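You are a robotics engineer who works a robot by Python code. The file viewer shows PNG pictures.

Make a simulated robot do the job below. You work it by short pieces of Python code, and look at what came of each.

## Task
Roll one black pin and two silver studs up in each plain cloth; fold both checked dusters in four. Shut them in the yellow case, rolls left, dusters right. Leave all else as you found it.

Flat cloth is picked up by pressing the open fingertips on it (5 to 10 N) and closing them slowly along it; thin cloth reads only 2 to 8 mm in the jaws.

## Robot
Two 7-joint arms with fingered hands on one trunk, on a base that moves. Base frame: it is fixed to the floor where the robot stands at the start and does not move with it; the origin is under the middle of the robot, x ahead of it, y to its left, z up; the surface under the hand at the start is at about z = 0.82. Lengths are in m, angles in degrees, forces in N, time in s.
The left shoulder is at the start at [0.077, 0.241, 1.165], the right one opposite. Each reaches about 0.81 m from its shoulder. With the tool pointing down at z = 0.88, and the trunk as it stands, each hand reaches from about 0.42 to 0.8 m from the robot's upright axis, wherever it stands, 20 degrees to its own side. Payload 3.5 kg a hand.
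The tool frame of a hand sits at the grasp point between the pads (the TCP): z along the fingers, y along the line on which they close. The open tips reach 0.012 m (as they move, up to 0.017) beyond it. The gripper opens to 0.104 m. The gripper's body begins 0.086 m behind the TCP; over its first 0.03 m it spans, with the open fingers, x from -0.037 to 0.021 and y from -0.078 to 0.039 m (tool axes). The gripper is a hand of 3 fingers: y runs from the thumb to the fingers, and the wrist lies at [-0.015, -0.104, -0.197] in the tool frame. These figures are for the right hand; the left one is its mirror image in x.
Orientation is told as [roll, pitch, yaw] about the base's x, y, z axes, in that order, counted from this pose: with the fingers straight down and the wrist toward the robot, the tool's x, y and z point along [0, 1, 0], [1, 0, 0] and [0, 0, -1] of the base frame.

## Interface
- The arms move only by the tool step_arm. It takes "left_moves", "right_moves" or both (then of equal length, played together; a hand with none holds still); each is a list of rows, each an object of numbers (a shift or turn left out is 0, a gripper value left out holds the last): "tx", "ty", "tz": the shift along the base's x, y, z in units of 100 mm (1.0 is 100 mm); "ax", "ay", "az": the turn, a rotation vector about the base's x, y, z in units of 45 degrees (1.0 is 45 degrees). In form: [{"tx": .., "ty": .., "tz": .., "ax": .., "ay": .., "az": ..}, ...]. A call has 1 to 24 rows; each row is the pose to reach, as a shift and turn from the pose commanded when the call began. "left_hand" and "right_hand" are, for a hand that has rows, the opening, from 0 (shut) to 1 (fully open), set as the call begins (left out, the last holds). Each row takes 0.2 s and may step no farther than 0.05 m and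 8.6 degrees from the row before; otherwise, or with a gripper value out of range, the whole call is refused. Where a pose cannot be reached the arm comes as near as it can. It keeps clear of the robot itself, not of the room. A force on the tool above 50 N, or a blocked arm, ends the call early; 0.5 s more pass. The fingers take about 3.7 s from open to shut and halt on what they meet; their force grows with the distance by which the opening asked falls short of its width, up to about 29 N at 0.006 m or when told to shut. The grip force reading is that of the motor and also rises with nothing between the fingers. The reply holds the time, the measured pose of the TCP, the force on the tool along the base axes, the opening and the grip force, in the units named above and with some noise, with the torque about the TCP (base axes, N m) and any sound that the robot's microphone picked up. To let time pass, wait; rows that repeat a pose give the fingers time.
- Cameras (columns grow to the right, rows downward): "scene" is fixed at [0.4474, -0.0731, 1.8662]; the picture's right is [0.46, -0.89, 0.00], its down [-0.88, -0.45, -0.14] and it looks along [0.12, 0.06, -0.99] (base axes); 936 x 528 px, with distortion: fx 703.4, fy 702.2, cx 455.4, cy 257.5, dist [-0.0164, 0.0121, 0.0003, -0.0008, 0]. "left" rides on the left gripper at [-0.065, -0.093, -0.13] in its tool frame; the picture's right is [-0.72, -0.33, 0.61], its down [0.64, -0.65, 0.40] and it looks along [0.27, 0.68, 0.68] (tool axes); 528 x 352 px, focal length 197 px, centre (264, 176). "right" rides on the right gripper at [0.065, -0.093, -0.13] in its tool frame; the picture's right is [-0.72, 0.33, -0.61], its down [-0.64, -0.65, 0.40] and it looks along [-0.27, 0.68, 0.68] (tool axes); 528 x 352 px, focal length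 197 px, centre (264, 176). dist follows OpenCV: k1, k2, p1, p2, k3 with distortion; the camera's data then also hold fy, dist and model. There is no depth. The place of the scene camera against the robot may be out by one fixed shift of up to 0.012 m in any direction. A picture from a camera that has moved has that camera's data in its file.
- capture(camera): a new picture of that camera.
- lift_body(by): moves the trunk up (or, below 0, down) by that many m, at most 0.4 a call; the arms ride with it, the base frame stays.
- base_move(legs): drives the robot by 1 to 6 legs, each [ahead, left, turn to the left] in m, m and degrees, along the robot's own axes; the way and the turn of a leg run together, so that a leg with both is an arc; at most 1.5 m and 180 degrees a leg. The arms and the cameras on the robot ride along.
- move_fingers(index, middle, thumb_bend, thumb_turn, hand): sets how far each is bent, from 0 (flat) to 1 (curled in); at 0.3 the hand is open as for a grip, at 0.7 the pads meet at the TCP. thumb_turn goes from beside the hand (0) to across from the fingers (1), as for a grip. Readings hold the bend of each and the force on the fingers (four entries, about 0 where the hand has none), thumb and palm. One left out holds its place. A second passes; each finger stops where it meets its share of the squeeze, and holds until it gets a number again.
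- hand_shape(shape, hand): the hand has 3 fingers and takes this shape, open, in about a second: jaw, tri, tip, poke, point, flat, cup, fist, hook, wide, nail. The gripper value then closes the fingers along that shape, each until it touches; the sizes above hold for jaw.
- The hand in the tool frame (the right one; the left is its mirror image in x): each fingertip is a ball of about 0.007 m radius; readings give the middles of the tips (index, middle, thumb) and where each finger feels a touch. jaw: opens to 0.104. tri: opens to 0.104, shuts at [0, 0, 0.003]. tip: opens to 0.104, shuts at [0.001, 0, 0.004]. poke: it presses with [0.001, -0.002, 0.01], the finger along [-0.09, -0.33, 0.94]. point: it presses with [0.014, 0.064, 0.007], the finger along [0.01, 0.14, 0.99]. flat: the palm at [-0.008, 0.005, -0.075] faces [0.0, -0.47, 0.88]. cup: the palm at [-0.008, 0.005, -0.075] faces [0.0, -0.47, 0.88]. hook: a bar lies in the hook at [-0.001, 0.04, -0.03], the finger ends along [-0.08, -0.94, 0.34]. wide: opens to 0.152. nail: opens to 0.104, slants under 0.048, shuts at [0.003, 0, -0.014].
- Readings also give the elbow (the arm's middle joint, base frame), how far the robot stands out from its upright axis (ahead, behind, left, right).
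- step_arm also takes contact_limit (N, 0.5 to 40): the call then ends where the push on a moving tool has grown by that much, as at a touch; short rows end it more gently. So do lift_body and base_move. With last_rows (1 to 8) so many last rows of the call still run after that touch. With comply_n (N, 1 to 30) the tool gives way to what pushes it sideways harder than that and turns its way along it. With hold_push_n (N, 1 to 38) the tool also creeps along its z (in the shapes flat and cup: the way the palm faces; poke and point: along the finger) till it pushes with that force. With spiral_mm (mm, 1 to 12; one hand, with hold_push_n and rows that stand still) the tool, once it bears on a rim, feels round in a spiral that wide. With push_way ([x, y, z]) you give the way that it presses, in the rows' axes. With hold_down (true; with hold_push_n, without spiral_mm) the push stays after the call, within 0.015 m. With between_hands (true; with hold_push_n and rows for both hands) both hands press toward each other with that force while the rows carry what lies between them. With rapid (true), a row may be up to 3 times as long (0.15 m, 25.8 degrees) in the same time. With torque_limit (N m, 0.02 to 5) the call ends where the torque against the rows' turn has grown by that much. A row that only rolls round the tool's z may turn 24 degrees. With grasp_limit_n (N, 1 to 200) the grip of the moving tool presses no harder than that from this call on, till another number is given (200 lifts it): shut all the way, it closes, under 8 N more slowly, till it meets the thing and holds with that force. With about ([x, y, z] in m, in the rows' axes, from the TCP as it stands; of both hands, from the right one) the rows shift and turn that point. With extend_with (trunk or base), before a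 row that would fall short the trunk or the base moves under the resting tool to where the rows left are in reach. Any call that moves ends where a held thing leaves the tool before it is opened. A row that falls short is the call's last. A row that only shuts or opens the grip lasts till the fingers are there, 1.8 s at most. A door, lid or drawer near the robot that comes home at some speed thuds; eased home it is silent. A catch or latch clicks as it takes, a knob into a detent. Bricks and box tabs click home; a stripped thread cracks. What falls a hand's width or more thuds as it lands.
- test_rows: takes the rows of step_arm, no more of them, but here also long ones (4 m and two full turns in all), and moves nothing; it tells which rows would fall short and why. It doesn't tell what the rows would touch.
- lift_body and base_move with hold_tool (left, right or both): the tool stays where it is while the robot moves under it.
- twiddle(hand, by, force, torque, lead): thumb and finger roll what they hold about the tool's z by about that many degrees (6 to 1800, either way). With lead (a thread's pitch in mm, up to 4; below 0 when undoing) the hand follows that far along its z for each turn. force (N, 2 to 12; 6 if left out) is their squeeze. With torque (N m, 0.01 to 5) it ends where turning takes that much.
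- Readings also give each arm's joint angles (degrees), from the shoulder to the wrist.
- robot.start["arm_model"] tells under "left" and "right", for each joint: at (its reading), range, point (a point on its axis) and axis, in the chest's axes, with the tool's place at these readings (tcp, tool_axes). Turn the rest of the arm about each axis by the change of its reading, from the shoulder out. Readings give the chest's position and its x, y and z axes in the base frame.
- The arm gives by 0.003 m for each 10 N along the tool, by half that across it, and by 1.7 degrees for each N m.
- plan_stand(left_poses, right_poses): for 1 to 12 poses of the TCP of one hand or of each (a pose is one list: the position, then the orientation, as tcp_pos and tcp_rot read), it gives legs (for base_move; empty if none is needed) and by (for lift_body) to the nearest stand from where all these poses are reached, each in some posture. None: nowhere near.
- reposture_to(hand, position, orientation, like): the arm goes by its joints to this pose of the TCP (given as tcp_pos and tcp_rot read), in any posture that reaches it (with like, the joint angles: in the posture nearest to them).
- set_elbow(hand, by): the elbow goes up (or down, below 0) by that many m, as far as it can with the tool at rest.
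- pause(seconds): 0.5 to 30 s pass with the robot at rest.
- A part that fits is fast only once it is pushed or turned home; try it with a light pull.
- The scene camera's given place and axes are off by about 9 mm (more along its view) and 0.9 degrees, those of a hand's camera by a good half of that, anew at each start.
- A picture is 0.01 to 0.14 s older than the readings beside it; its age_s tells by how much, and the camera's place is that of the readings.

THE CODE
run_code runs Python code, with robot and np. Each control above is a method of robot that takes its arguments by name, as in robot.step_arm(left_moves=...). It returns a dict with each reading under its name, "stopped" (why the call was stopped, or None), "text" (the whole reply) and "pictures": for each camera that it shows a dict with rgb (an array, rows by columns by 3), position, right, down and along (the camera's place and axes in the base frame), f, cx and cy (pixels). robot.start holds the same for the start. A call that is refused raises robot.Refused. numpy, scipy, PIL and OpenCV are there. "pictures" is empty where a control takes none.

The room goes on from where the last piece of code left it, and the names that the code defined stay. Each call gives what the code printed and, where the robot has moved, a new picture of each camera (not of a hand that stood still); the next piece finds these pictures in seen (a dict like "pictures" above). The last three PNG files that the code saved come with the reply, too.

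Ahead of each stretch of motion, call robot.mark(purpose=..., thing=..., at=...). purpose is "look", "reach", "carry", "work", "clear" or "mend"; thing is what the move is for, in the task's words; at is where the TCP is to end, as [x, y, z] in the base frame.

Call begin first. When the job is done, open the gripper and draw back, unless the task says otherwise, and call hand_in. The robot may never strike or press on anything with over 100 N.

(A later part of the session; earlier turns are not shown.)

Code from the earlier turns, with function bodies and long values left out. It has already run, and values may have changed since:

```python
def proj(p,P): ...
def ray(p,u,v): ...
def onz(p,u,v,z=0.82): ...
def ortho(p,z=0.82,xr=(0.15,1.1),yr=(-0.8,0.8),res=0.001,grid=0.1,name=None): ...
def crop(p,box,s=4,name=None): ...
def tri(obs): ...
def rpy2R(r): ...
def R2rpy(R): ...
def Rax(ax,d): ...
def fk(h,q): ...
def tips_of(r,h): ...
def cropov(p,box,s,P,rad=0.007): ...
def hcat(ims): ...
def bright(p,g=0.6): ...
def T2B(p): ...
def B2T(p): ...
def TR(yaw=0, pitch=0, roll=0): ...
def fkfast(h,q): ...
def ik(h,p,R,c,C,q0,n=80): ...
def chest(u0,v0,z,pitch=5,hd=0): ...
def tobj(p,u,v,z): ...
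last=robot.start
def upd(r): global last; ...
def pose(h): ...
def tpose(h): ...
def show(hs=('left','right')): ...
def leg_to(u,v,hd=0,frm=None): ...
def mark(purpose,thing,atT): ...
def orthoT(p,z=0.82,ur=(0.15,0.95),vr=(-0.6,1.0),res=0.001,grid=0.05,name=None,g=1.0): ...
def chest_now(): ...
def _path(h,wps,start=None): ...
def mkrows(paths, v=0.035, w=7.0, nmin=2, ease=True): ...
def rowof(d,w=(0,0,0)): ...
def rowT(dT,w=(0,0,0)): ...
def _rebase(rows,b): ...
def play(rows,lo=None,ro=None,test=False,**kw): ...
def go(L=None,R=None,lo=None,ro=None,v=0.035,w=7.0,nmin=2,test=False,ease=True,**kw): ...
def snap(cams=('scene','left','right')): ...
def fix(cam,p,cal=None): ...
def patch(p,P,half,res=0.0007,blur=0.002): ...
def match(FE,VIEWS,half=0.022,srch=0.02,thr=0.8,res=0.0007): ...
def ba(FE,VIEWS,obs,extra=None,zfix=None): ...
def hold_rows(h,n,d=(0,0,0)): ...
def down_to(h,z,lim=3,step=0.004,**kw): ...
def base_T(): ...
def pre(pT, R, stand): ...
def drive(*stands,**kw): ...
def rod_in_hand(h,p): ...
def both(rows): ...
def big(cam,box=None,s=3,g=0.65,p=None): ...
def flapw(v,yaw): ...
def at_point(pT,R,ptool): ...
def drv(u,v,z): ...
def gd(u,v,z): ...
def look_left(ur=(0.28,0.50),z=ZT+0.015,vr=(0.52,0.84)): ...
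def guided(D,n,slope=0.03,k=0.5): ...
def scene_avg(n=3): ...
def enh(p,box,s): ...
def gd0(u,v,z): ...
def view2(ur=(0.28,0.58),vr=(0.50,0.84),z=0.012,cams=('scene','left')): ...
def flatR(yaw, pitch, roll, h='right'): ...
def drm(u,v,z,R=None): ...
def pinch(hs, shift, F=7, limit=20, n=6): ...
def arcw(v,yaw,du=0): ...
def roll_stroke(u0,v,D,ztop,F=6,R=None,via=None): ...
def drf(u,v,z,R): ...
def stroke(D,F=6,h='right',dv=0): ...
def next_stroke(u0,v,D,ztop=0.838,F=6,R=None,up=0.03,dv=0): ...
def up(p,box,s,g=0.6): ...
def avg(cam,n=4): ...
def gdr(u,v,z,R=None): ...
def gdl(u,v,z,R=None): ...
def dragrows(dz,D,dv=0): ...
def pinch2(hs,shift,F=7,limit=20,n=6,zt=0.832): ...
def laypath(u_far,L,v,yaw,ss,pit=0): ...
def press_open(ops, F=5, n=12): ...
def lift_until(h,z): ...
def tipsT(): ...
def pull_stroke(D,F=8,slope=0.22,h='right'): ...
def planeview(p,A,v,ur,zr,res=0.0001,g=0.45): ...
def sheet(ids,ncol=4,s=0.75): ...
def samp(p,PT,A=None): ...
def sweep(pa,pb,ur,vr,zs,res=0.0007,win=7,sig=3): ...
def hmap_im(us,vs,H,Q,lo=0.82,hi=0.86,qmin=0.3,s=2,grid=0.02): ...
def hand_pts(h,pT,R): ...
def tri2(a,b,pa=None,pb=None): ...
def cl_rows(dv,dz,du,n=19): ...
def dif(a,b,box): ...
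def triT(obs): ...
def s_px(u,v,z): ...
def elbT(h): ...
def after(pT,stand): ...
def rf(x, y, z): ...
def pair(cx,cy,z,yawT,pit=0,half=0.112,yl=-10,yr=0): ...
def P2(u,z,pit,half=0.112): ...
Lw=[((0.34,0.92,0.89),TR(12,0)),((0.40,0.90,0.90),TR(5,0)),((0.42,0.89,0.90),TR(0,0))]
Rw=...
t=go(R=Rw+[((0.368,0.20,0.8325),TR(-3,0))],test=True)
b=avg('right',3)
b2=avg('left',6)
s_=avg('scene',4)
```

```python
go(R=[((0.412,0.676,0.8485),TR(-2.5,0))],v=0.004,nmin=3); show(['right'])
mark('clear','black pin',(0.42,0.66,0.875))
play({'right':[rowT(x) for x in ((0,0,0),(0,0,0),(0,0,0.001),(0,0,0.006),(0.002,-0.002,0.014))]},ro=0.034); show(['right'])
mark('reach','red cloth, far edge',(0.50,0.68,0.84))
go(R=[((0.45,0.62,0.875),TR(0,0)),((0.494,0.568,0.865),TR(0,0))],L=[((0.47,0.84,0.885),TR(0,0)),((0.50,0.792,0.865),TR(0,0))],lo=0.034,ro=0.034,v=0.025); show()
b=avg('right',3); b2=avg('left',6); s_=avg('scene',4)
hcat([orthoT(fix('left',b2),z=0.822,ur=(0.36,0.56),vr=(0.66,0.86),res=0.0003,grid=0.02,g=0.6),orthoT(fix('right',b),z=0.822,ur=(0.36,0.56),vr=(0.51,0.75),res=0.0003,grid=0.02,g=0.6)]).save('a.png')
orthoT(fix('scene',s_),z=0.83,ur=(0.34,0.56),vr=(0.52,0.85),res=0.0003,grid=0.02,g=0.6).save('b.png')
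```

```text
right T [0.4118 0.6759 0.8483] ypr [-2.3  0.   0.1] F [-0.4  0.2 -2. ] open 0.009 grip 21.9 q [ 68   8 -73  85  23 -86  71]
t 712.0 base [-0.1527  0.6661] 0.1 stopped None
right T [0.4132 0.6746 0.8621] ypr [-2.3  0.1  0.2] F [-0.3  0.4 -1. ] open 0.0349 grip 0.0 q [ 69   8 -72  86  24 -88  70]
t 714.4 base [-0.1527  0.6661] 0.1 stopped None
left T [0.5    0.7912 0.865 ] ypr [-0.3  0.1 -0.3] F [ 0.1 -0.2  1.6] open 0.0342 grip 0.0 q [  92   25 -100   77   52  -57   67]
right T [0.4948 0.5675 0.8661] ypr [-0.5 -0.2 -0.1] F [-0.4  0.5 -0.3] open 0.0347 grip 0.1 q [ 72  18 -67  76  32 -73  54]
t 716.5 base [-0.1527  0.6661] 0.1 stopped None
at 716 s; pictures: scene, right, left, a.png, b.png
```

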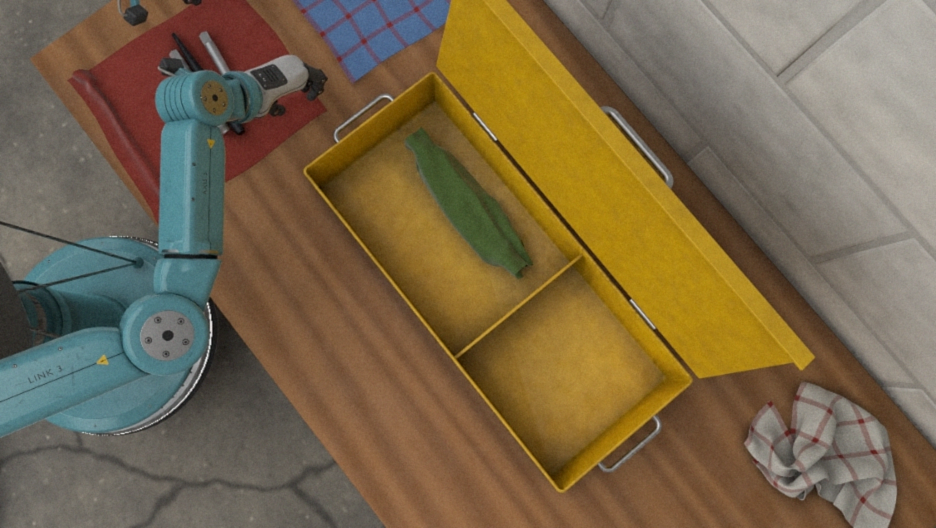

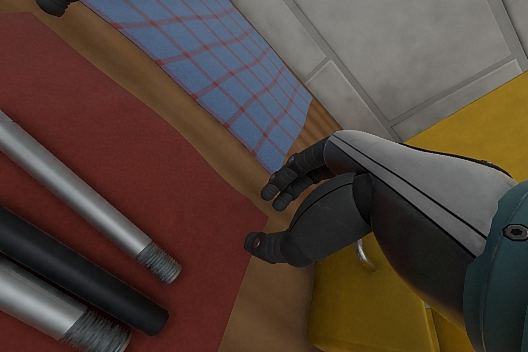

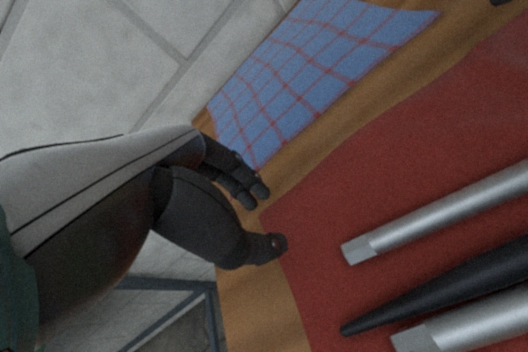

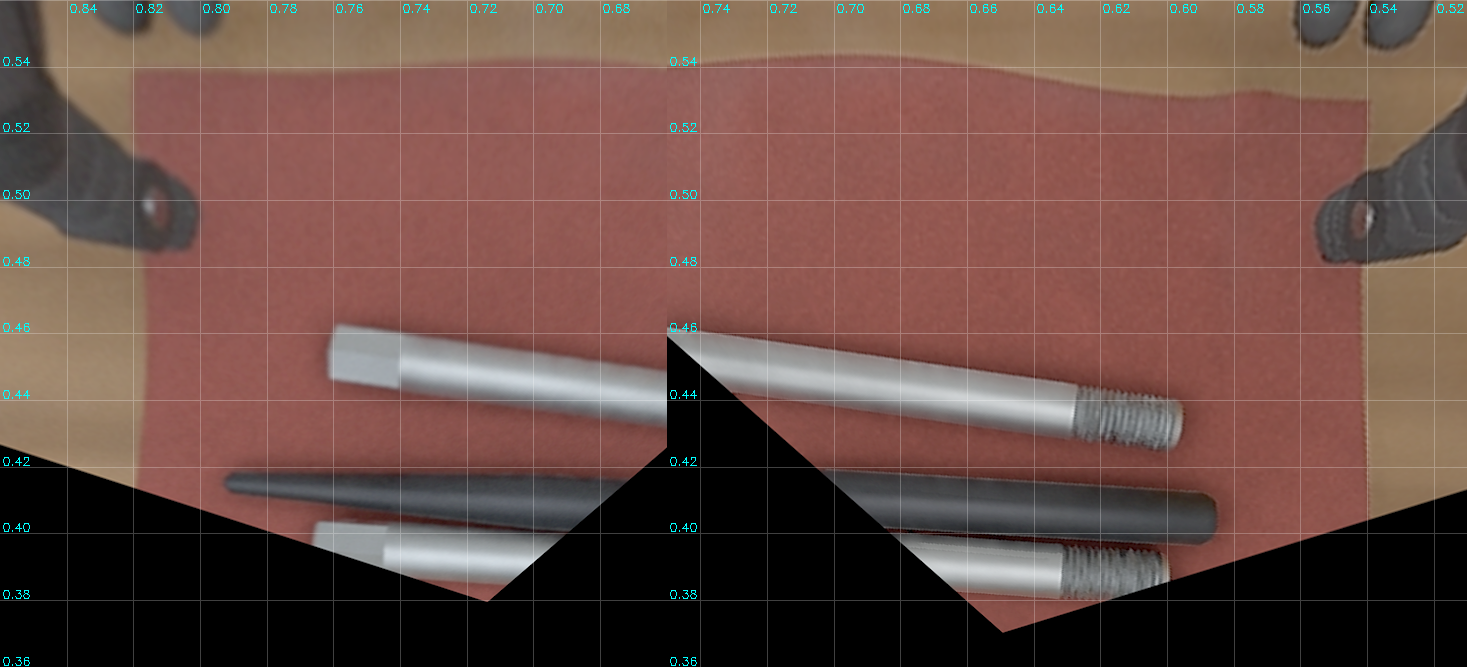

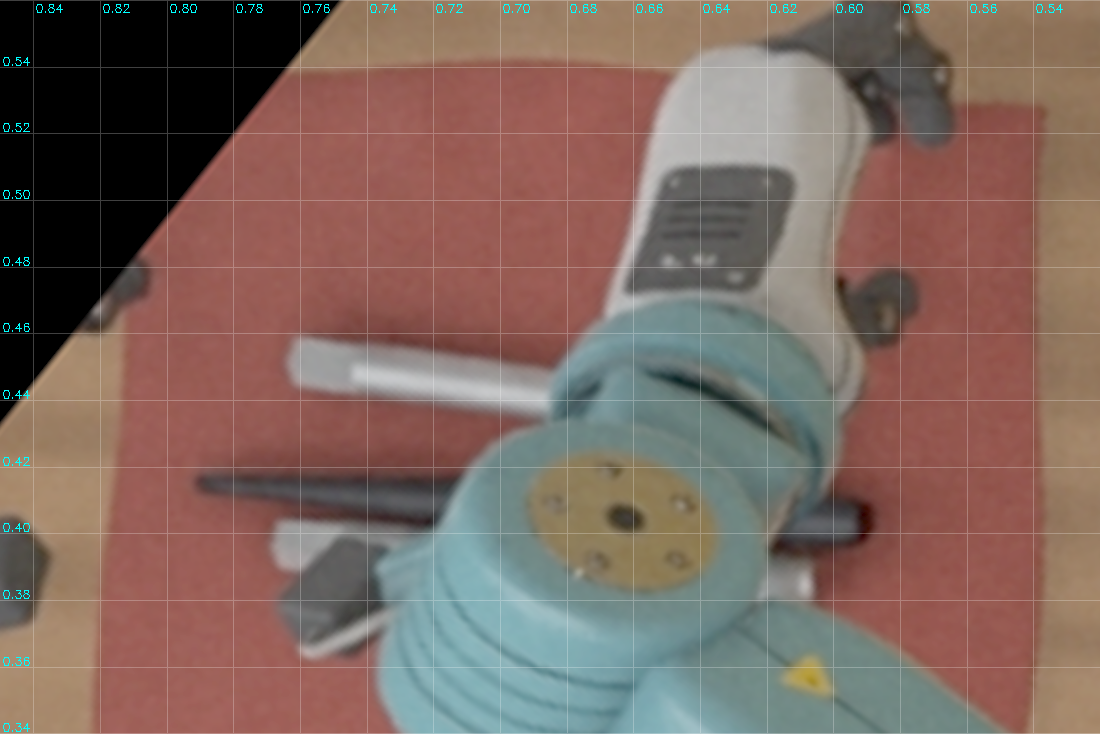

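```python
go(L=[((0.5075,0.794,0.840),TR(0,0))],R=[((0.499,0.566,0.840),TR(0,0))],v=0.01,nmin=3)
pinch2(('left','right'),{'left':(-0.014,0,0),'right':(-0.014,0,0)},F=7.5,limit=20,n=6)
print(last['left_bend'],last['right_bend']); tipsT()
mark('work','red cloth: fold the far edge over the rods',(0.384,0.68,0.847))
go(L=[((0.480,0.793,0.852),TR(0,-3))],R=[((0.473,0.567,0.853),TR(0,-3))],v=0.008,nmin=3); show()
b=avg('right',2); b2=avg('left',4)
hcat([up(b2,(180,0,528,352),2.2,0.6),up(b,(0,0,348,352),2.2,0.6)]).save('a.png')
```

```text
left T [0.5074 0.794  0.8323] ypr [ 0.1 -0.3  0.1] F [-1.1 -0.3  8.5] open 0.0347 grip 0.0 q [  88   22 -100   71   50  -53   67]
right T [0.4986 0.5665 0.8321] ypr [-0.  -0.4  0. ] F [-0.2 -0.4  7.3] open 0.0354 grip 0.1 q [ 70  17 -69  71  31 -67  54]
t 719.3 base [-0.1527  0.6661] 0.1 stopped None
left T [0.4934 0.7936 0.8328] ypr [ 0.1 -0.2  0.2] F [-0.7 -1.3  7.6] open 0.0 grip 20.1 q [  88   24 -100   76   48  -55   70]
right T [0.485  0.5675 0.8325] ypr [ 0.  -0.5  0.1] F [0.7 1.2 6.5] open 0.0 grip 19.6 q [ 69  19 -69  76  30 -69  56]
t 721.7 base [-0.1527  0.6661] 0.1 stopped None
[0.7, 0.72, 0.7, 1.0] [0.71, 0.71, 0.69, 1.0]
left [[0.4967, 0.7855, 0.8281], [0.4863, 0.7923, 0.8293]] [0.0, 0.0, 0.0, 0.0, 0.0, 0.0]
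right [[0.485, 0.5737, 0.8289], [0.4753, 0.5655, 0.8287]] [0.1, 0.1, 0.1, 0.0, 0.0, 0.1]
left T [0.4794 0.7931 0.848 ] ypr [-0.1 -2.4 -0. ] F [ 0.2 -3.3  0.3] open 0.0 grip 19.8 q [  89   28 -100   84   43  -58   74]
right T [0.4723 0.5658 0.8485] ypr [ 0.1 -2.2 -0.3] F [ 0.   2.7 -0.8] open 0.0 grip 20.1 q [ 69  22 -68  83  28 -73  58]
t 723.2 base [-0.1527  0.6661] 0.1 stopped None
at 724 s; pictures: scene, right, left, a.png
```

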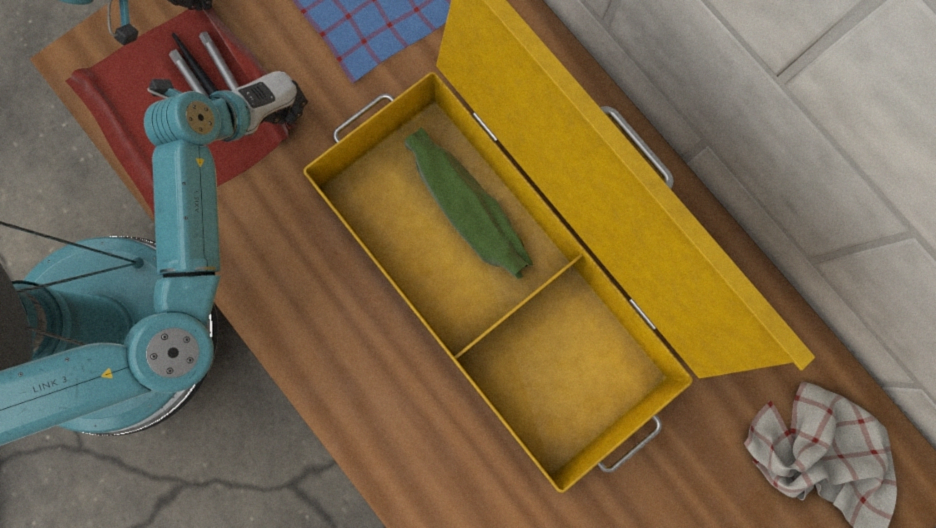

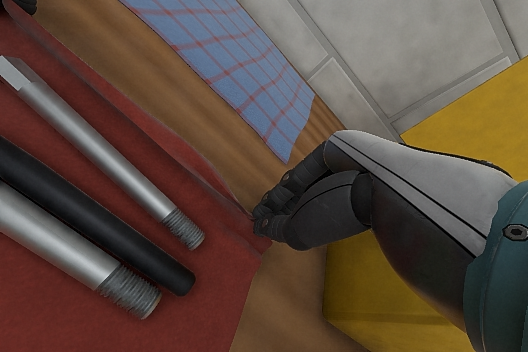

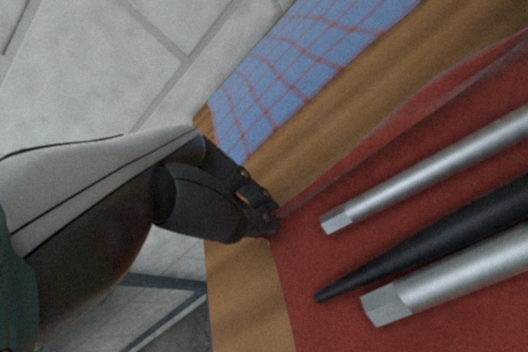

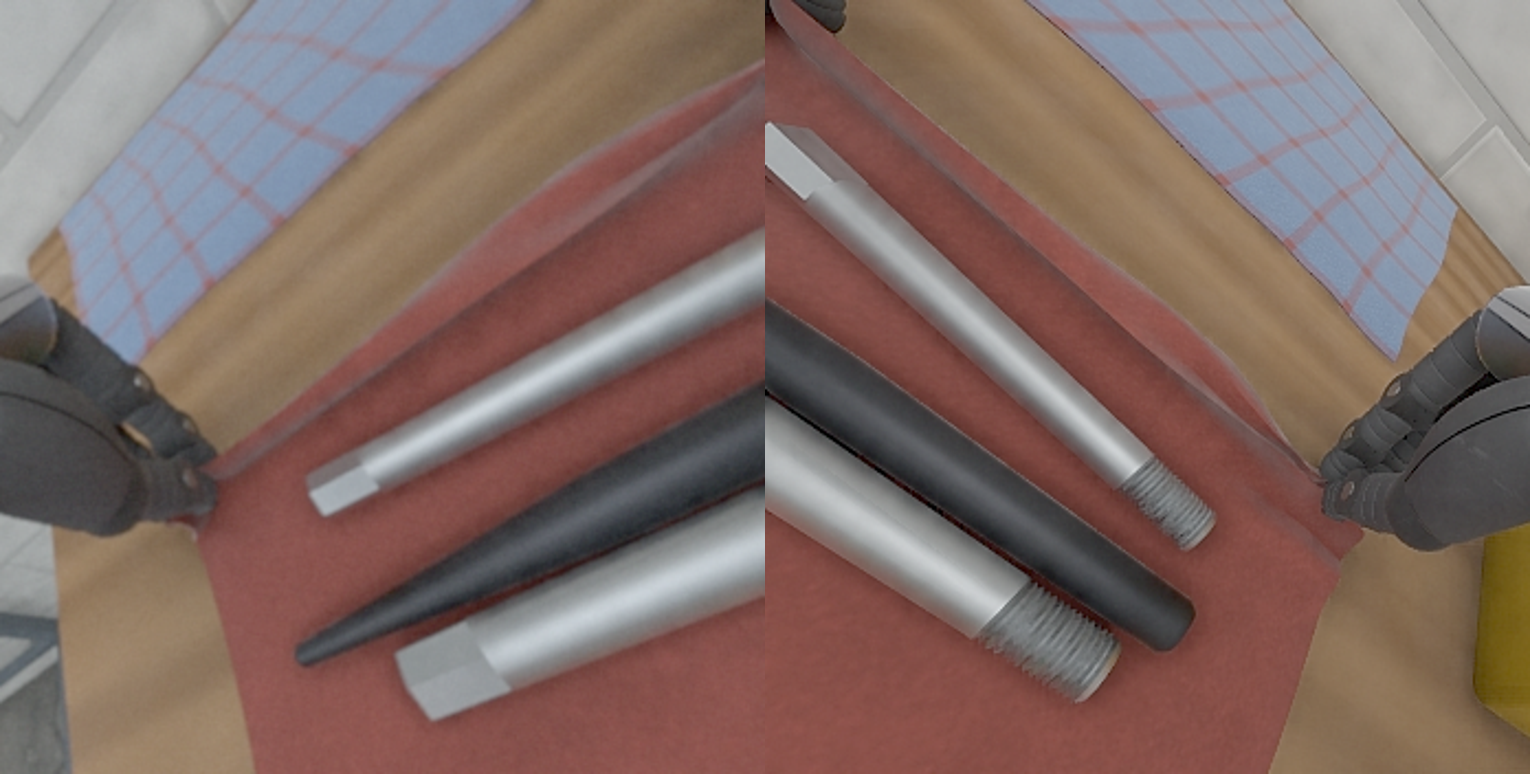

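```python
go(L=[((0.463,0.792,0.867),TR(0,-10)),((0.437,0.791,0.880),TR(0,-18))],R=[((0.456,0.568,0.866),TR(0,-10)),((0.431,0.569,0.878),TR(0,-18))],v=0.007,w=4,nmin=5); show()
b=avg('right',2); b2=avg('left',4)
hcat([up(b2,(180,0,528,352),2.2,0.6),up(b,(0,0,348,352),2.2,0.6)]).save('a.png')
hcat([orthoT(fix('left',b2),z=0.83,ur=(0.36,0.48),vr=(0.66,0.84),res=0.0003,grid=0.02,g=0.6),orthoT(fix('right',b),z=0.83,ur=(0.36,0.48),vr=(0.53,0.75),res=0.0003,grid=0.02,g=0.6)]).save('b.png')
```

```text
left T [0.4371 0.7925 0.8801] ypr [  0.  -18.1   0.1] F [ 0.7 -2.   1. ] open 0.0 grip 20.0 q [  88   36 -102  108   18  -70   94]
right T [0.4313 0.5684 0.8777] ypr [ -0.1 -18.4   0.1] F [ 0.5  1.2 -0.7] open 0.0 grip 20.0 q [ 62  29 -71 107   7 -78  72]
t 726.1 base [-0.1527  0.6661] 0.1 stopped None
at 726 s; pictures: scene, right, left, a.png, b.png
```

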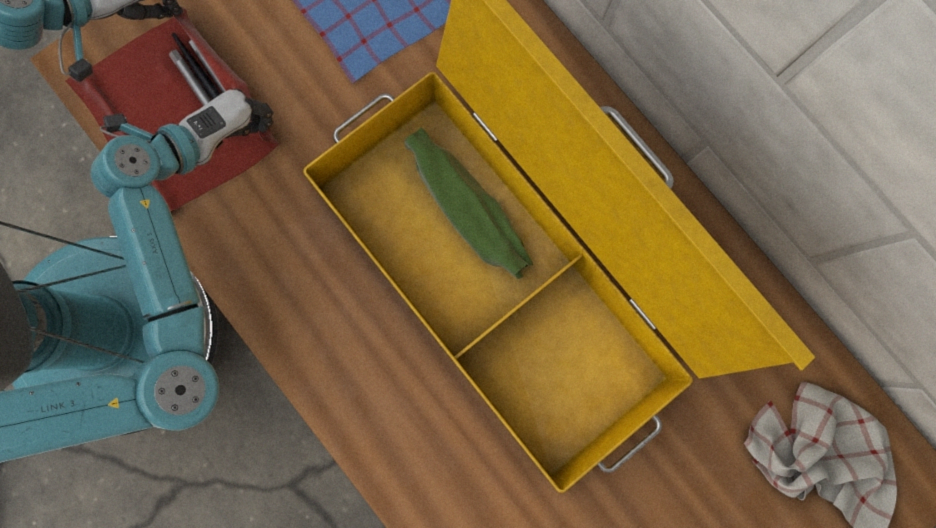

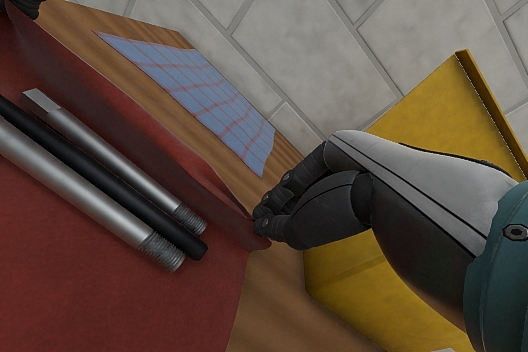

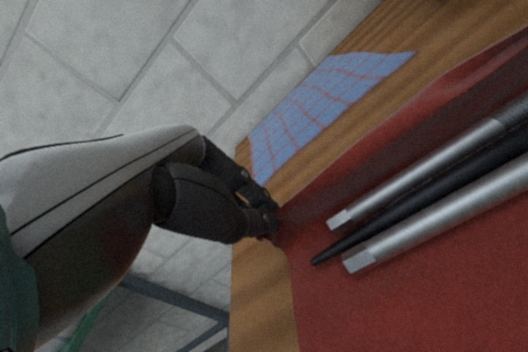

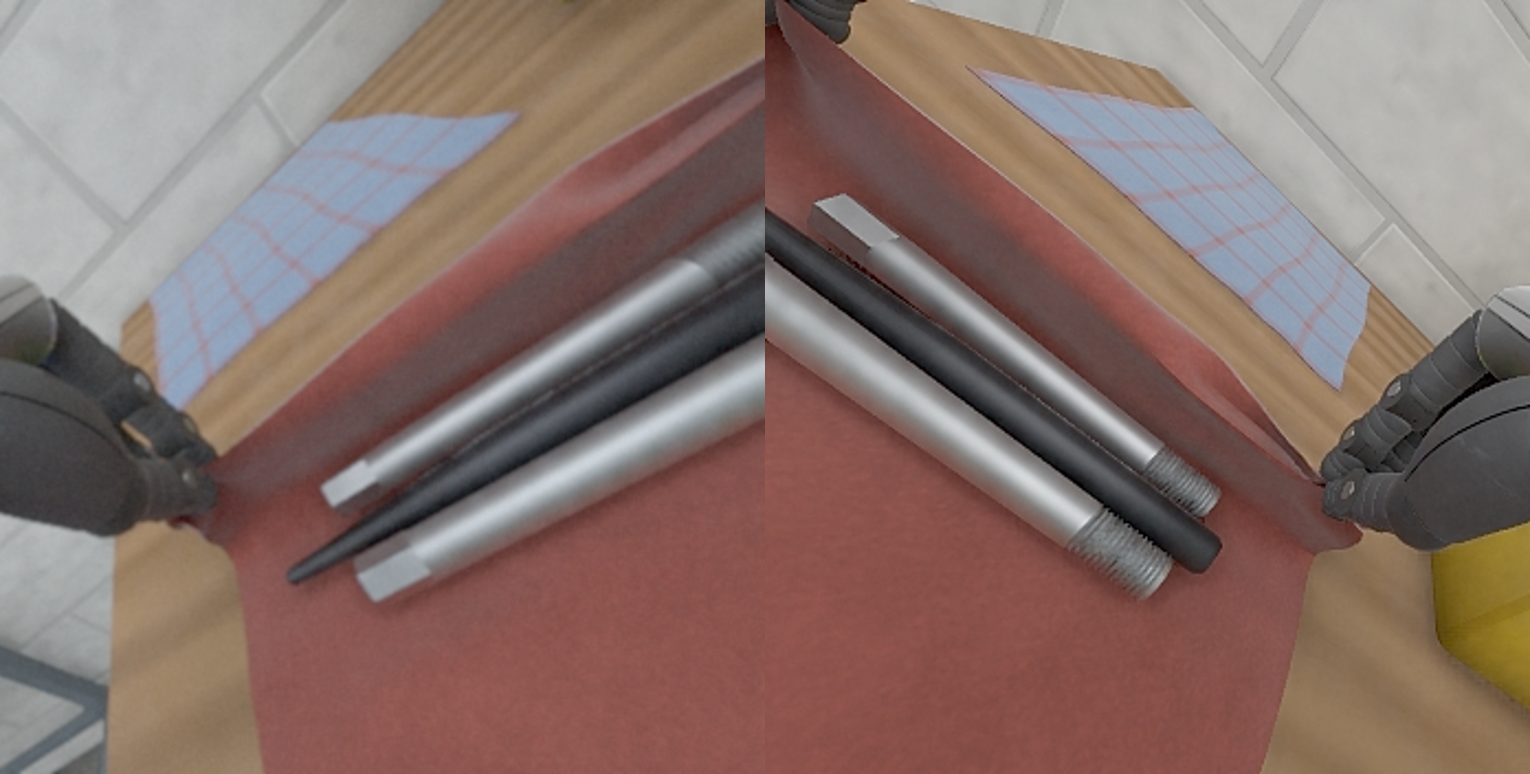

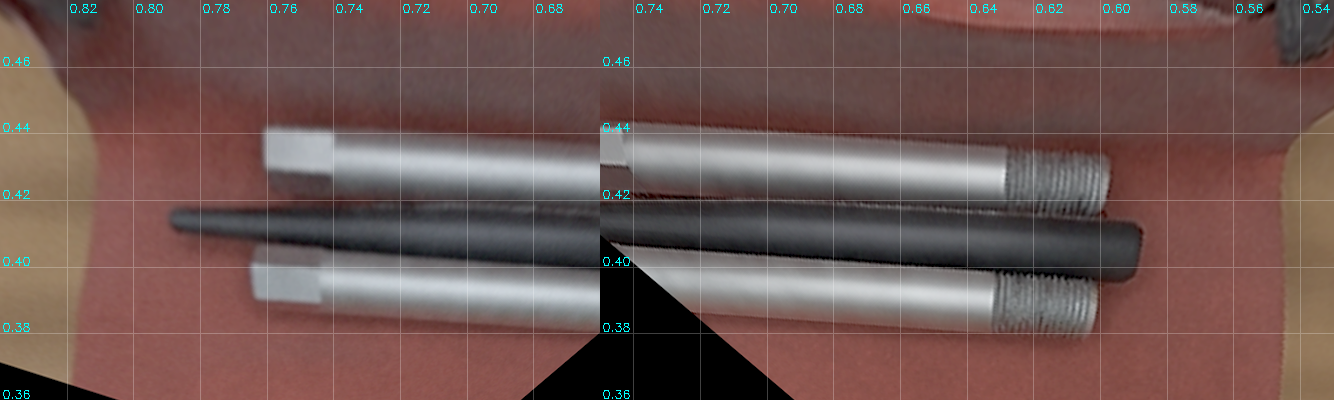

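```python
Lw=[((0.412,0.792,0.873),TR(0,-28)),((0.396,0.792,0.858),TR(0,-37)),((0.390,0.792,0.847),TR(0,-42))]
Rw=[((0.406,0.568,0.872),TR(0,-28)),((0.389,0.568,0.857),TR(0,-37)),((0.383,0.568,0.846),TR(0,-42))]
t=go(L=Lw,R=Rw,test=True)
if 'every row' in t: go(L=Lw,R=Rw,v=0.008,w=4,nmin=5); show()
b=avg('right',2); b2=avg('left',4)
hcat([up(b2,(180,0,528,352),2.2,0.6),up(b,(0,0,348,352),2.2,0.6)]).save('a.png')
orthoT(fix('scene',avg('scene',4)),z=0.838,ur=(0.33,0.48),vr=(0.52,0.85),res=0.0003,grid=0.02,g=0.6).save('b.png')
```

```text
5 rows: every row is in reach
left fingertips at the last pose, as now bent (base frame): [[0.677, 0.559, 0.846], [0.682, 0.579, 0.845], [0.674, 0.568, 0.84]]
right fingertips at the last pose, as now bent (base frame): [[0.583, 0.37, 0.843], [0.578, 0.355, 0.843], [0.574, 0.367, 0.837]]
left T [0.3901 0.7914 0.8467] ypr [ -0.  -42.   -0.1] F [-0.8 -2.3  1.6] open 0.0 grip 20.1 q [  73   36 -111  114  -27  -86  112]
right T [0.3826 0.569  0.8458] ypr [  0.  -41.8  -0.1] F [1.6 0.1 0.7] open 0.0 grip 20.6 q [ 48  32 -82 112 -36 -78  91]
t 728.7 base [-0.1527  0.6661] 0.1 stopped None
at 729 s; pictures: scene, right, left, a.png, b.png
```

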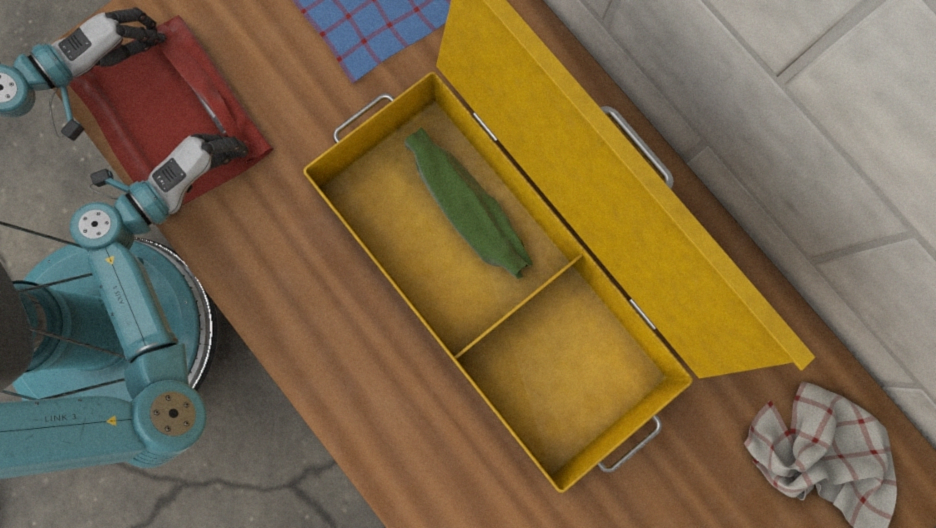

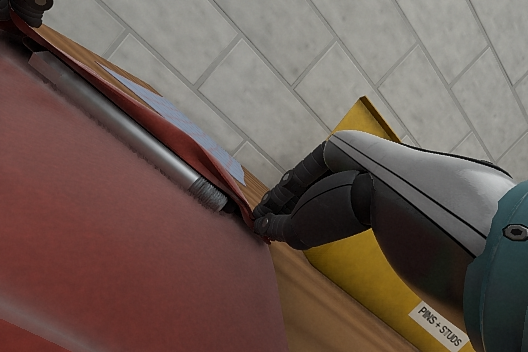

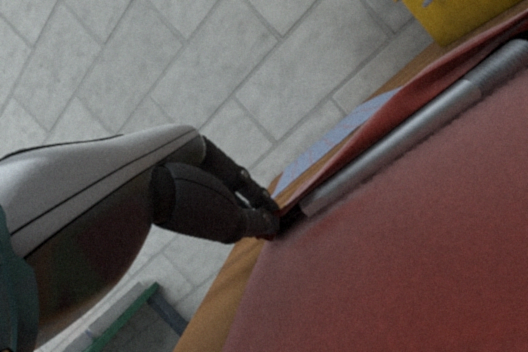

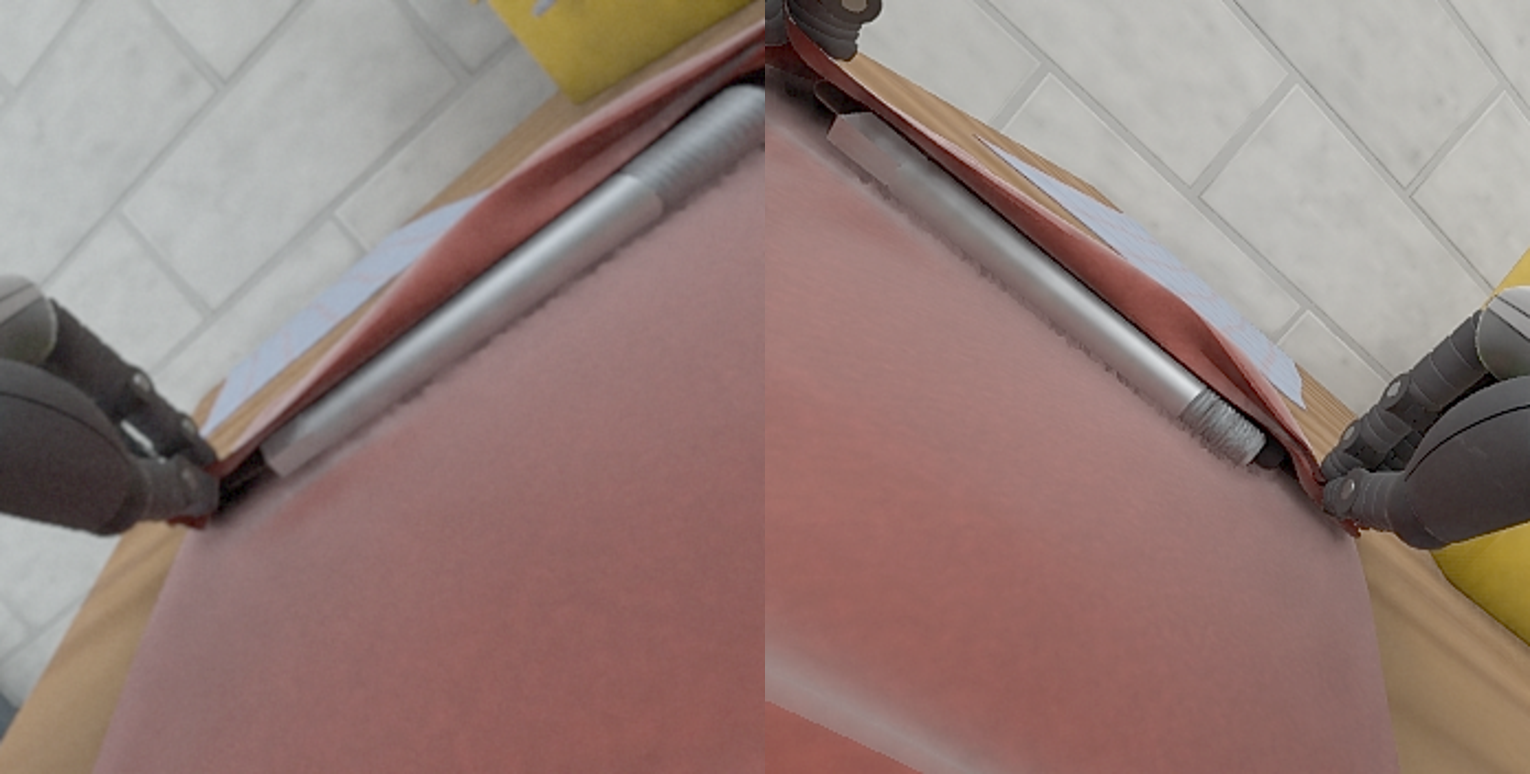

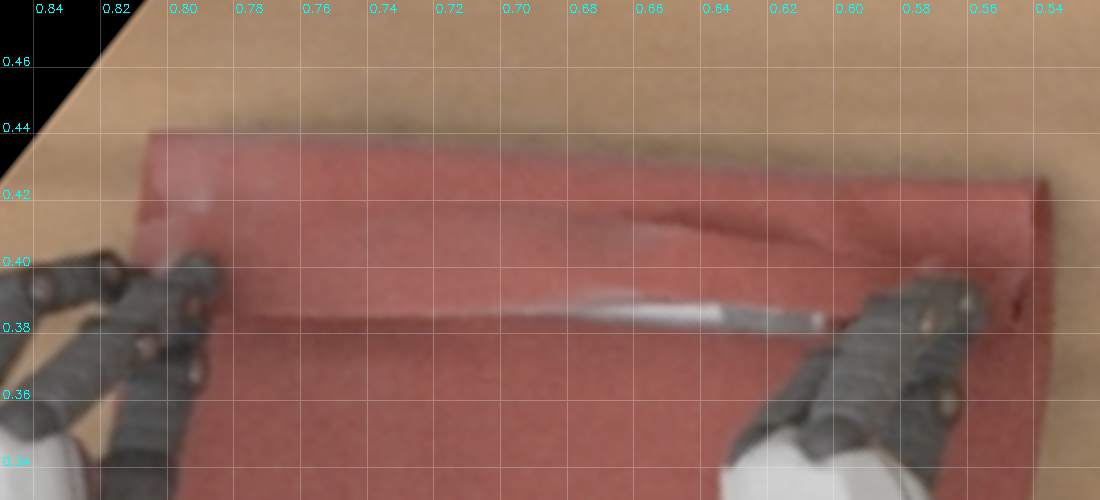

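```python
mark('clear','red cloth, far edge',(0.35,0.68,0.86))
rows=[rowT(x) for x in ((-0.003,0,0),(-0.004,0,0.001),(-0.006,0,0.003),(-0.012,0,0.004),(-0.022,0,0.006),(-0.032,0,0.010),(-0.040,0,0.018))]
play(both(rows),lo=0.022,ro=0.022); show()
b=avg('right',2); b2=avg('left',4)
mark('reach','red cloth, near edge',(0.255,0.695,0.84))
Lw=[((0.31,0.80,0.875),TR(0,-20)),((0.268,0.808,0.868),TR(0,0))]; Rw=[((0.30,0.575,0.875),TR(0,-20)),((0.254,0.583,0.868),TR(0,0))]
t=go(L=Lw,R=Rw,test=True)
if 'every row' in t: go(L=Lw,R=Rw,lo=0.03,ro=0.03,v=0.02); show()
c=avg('right',4); c2=avg('left',8); s_=avg('scene',6)
hcat([orthoT(fix('left',c2),z=0.826,ur=(0.20,0.46),vr=(0.66,0.87),res=0.0003,grid=0.02,g=0.6),orthoT(fix('right',c),z=0.826,ur=(0.20,0.46),vr=(0.52,0.76),res=0.0003,grid=0.02,g=0.6)]).save('a.png')
orthoT(fix('scene',s_),z=0.832,ur=(0.20,0.46),vr=(0.52,0.87),res=0.0003,grid=0.02,g=0.6).save('b.png')
```

```text
left T [0.3501 0.7921 0.8649] ypr [ -0.  -42.   -0.1] F [-0.9 -1.5  2.4] open 0.0216 grip 0.1 q [  73   38 -113  123  -28  -93  109]
right T [0.3425 0.5683 0.8634] ypr [  0.1 -41.8  -0.2] F [ 0.7 -1.2 -0.4] open 0.0228 grip 0.0 q [ 46  34 -84 122 -38 -84  88]
t 730.6 base [-0.1527  0.6661] 0.1 stopped None
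8 rows: every row is in reach
left fingertips at the last pose, as now bent (base frame): [[0.584, 0.619, 0.864], [0.591, 0.634, 0.864], [0.553, 0.639, 0.865]]
right fingertips at the last pose, as now bent (base frame): [[0.486, 0.43, 0.864], [0.479, 0.414, 0.864], [0.449, 0.44, 0.865]]
left T [0.2683 0.8072 0.8676] ypr [-0.1 -0.2  0.1] F [0.3 0.1 2. ] open 0.0284 grip 0.1 q [ 82  45 -97 136  31 -88  94]
right T [0.2539 0.5829 0.8685] ypr [ 0.5 -0.3  0.2] F [ 0.4  0.2 -0.4] open 0.0291 grip 0.1 q [  50   28  -66  133   15 -108   73]
t 732.5 base [-0.1527  0.6661] 0.1 stopped None
at 732 s; pictures: scene, right, left, a.png, b.png
```

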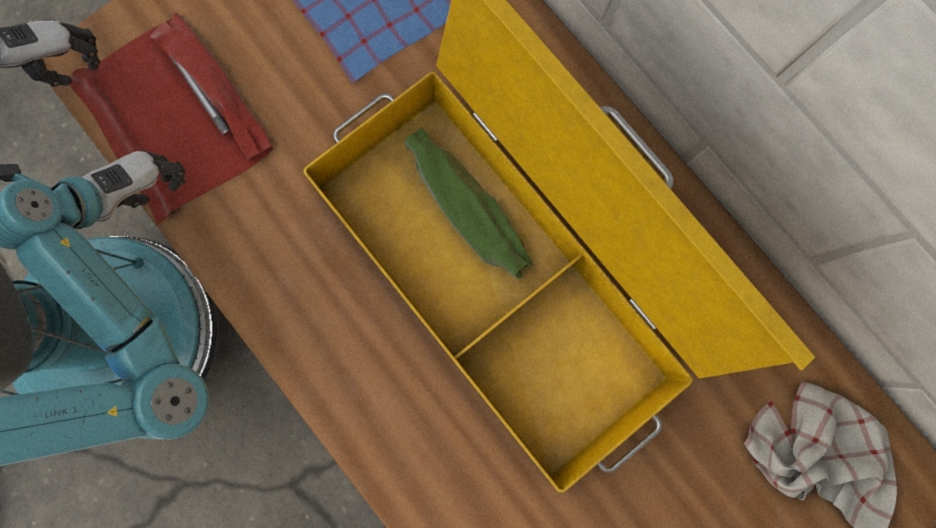

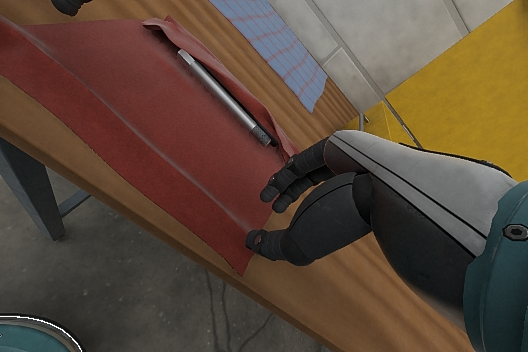

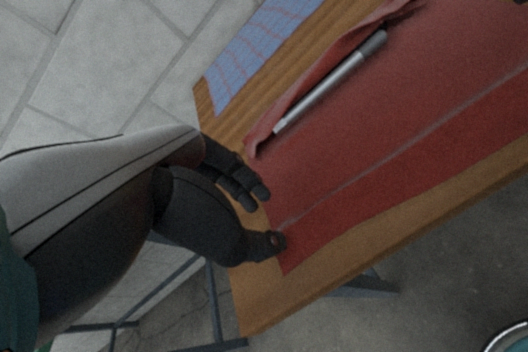

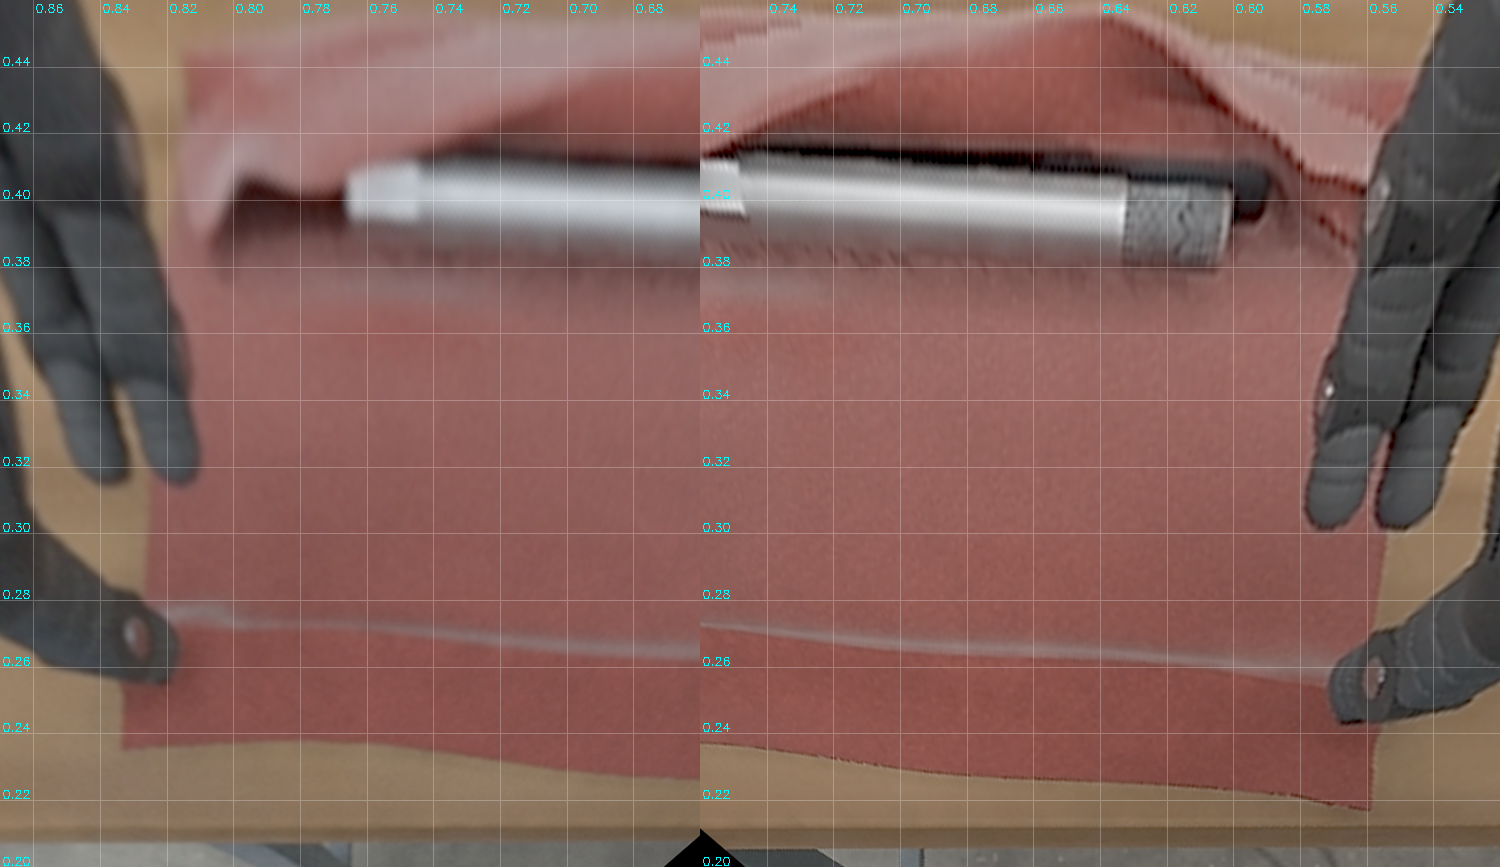

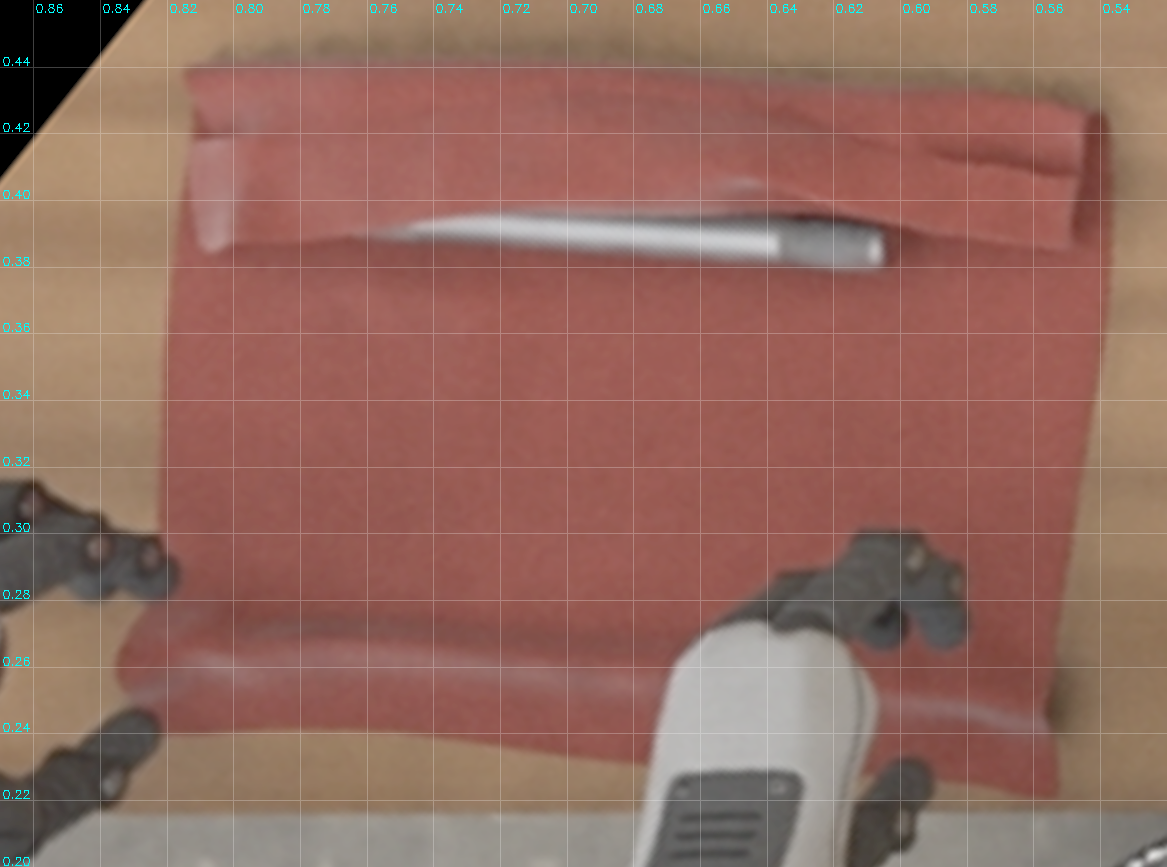

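```python
Y=-4
go(L=[((0.267,0.804,0.85),TR(Y,0)),((0.267,0.804,0.840),TR(Y,0))],R=[((0.249,0.580,0.85),TR(Y,0)),((0.249,0.580,0.840),TR(Y,0))],lo=0.027,ro=0.027,v=0.01,nmin=4)
pinch2(('left','right'),{'left':(0.010,-0.0007,0),'right':(0.010,-0.0007,0)},F=6.5,limit=20,n=5)
print(last['left_bend'],last['right_bend']); tipsT()
mark('work','red cloth: wrap the near part over the rods',(0.458,0.675,0.836))
def invol(uc,v0,L,th,dl=0.006,r=0.0095):
    ph=np.radians(180-th); t=np.radians(th); s=L-dl-r*ph
    x=-r*np.sin(ph)+s*np.cos(t); z=0.8305-r*np.cos(ph)+s*np.sin(t)
    return np.array([uc+x*0.998,v0-0.07*x,z+0.011])
ths=(160,135)
go(L=[(invol(0.400,0.7945,0.115,t),TR(Y,0)) for t in ths],R=[(invol(0.386,0.5725,0.120,t),TR(Y,0)) for t in ths],v=0.014,nmin=4); show()
b=avg('right',2); b2=avg('left',4)
hcat([up(b2,(180,0,528,352),2.2,0.6),up(b,(0,0,348,352),2.2,0.6)]).save('a.png')
```

```text
left T [0.2668 0.8037 0.8326] ypr [-3.8  0.1  0. ] F [-0.2 -0.1  5.3] open 0.0267 grip 0.0 q [  79   45 -101  133   25  -82   93]
right T [0.2503 0.5805 0.8307] ypr [-4.3 -0.2  0. ] F [0.6 0.1 4.1] open 0.0231 grip 3.6 q [  46   28  -69  130    8 -106   76]
t 735.5 base [-0.1527  0.6661] 0.1 stopped None
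left T [0.277  0.8036 0.8329] ypr [-3.8 -0.1 -0.1] F [0.4 0.2 7.1] open 0.0 grip 19.5 q [  79   45 -100  131   26  -80   92]
right T [0.26   0.58   0.8312] ypr [-4.3  0.   0.2] F [-0.6  0.8  7.1] open 0.004 grip 19.7 q [  46   28  -68  128   10 -104   76]
t 737.7 base [-0.1527  0.6661] 0.1 stopped None
[0.7, 0.72, 0.7, 1.0] [0.7, 0.7, 0.69, 1.0]
left [[0.2804, 0.7966, 0.8288], [0.2678, 0.8027, 0.8292]] [0.0, 0.0, 0.0, 0.0, 0.0, 0.0]
right [[0.2673, 0.5876, 0.8283], [0.2549, 0.5802, 0.8298]] [0.1, 0.0, 0.0, 0.0, 0.0, 0.1]
left T [0.3223 0.7997 0.9046] ypr [-3.8  0.1  0. ] F [-0.  -0.2  1.1] open 0.0 grip 19.6 q [ 89  44 -93 127  41 -81  84]
right T [0.3033 0.5773 0.9071] ypr [-4.3  0.3  0. ] F [-0.4  0.4 -0.5] open 0.0028 grip 19.8 q [  55   24  -58  126   21 -111   69]
t 740.0 base [-0.1527  0.6661] 0.1 stopped None
at 740 s; pictures: scene, right, left, a.png
```

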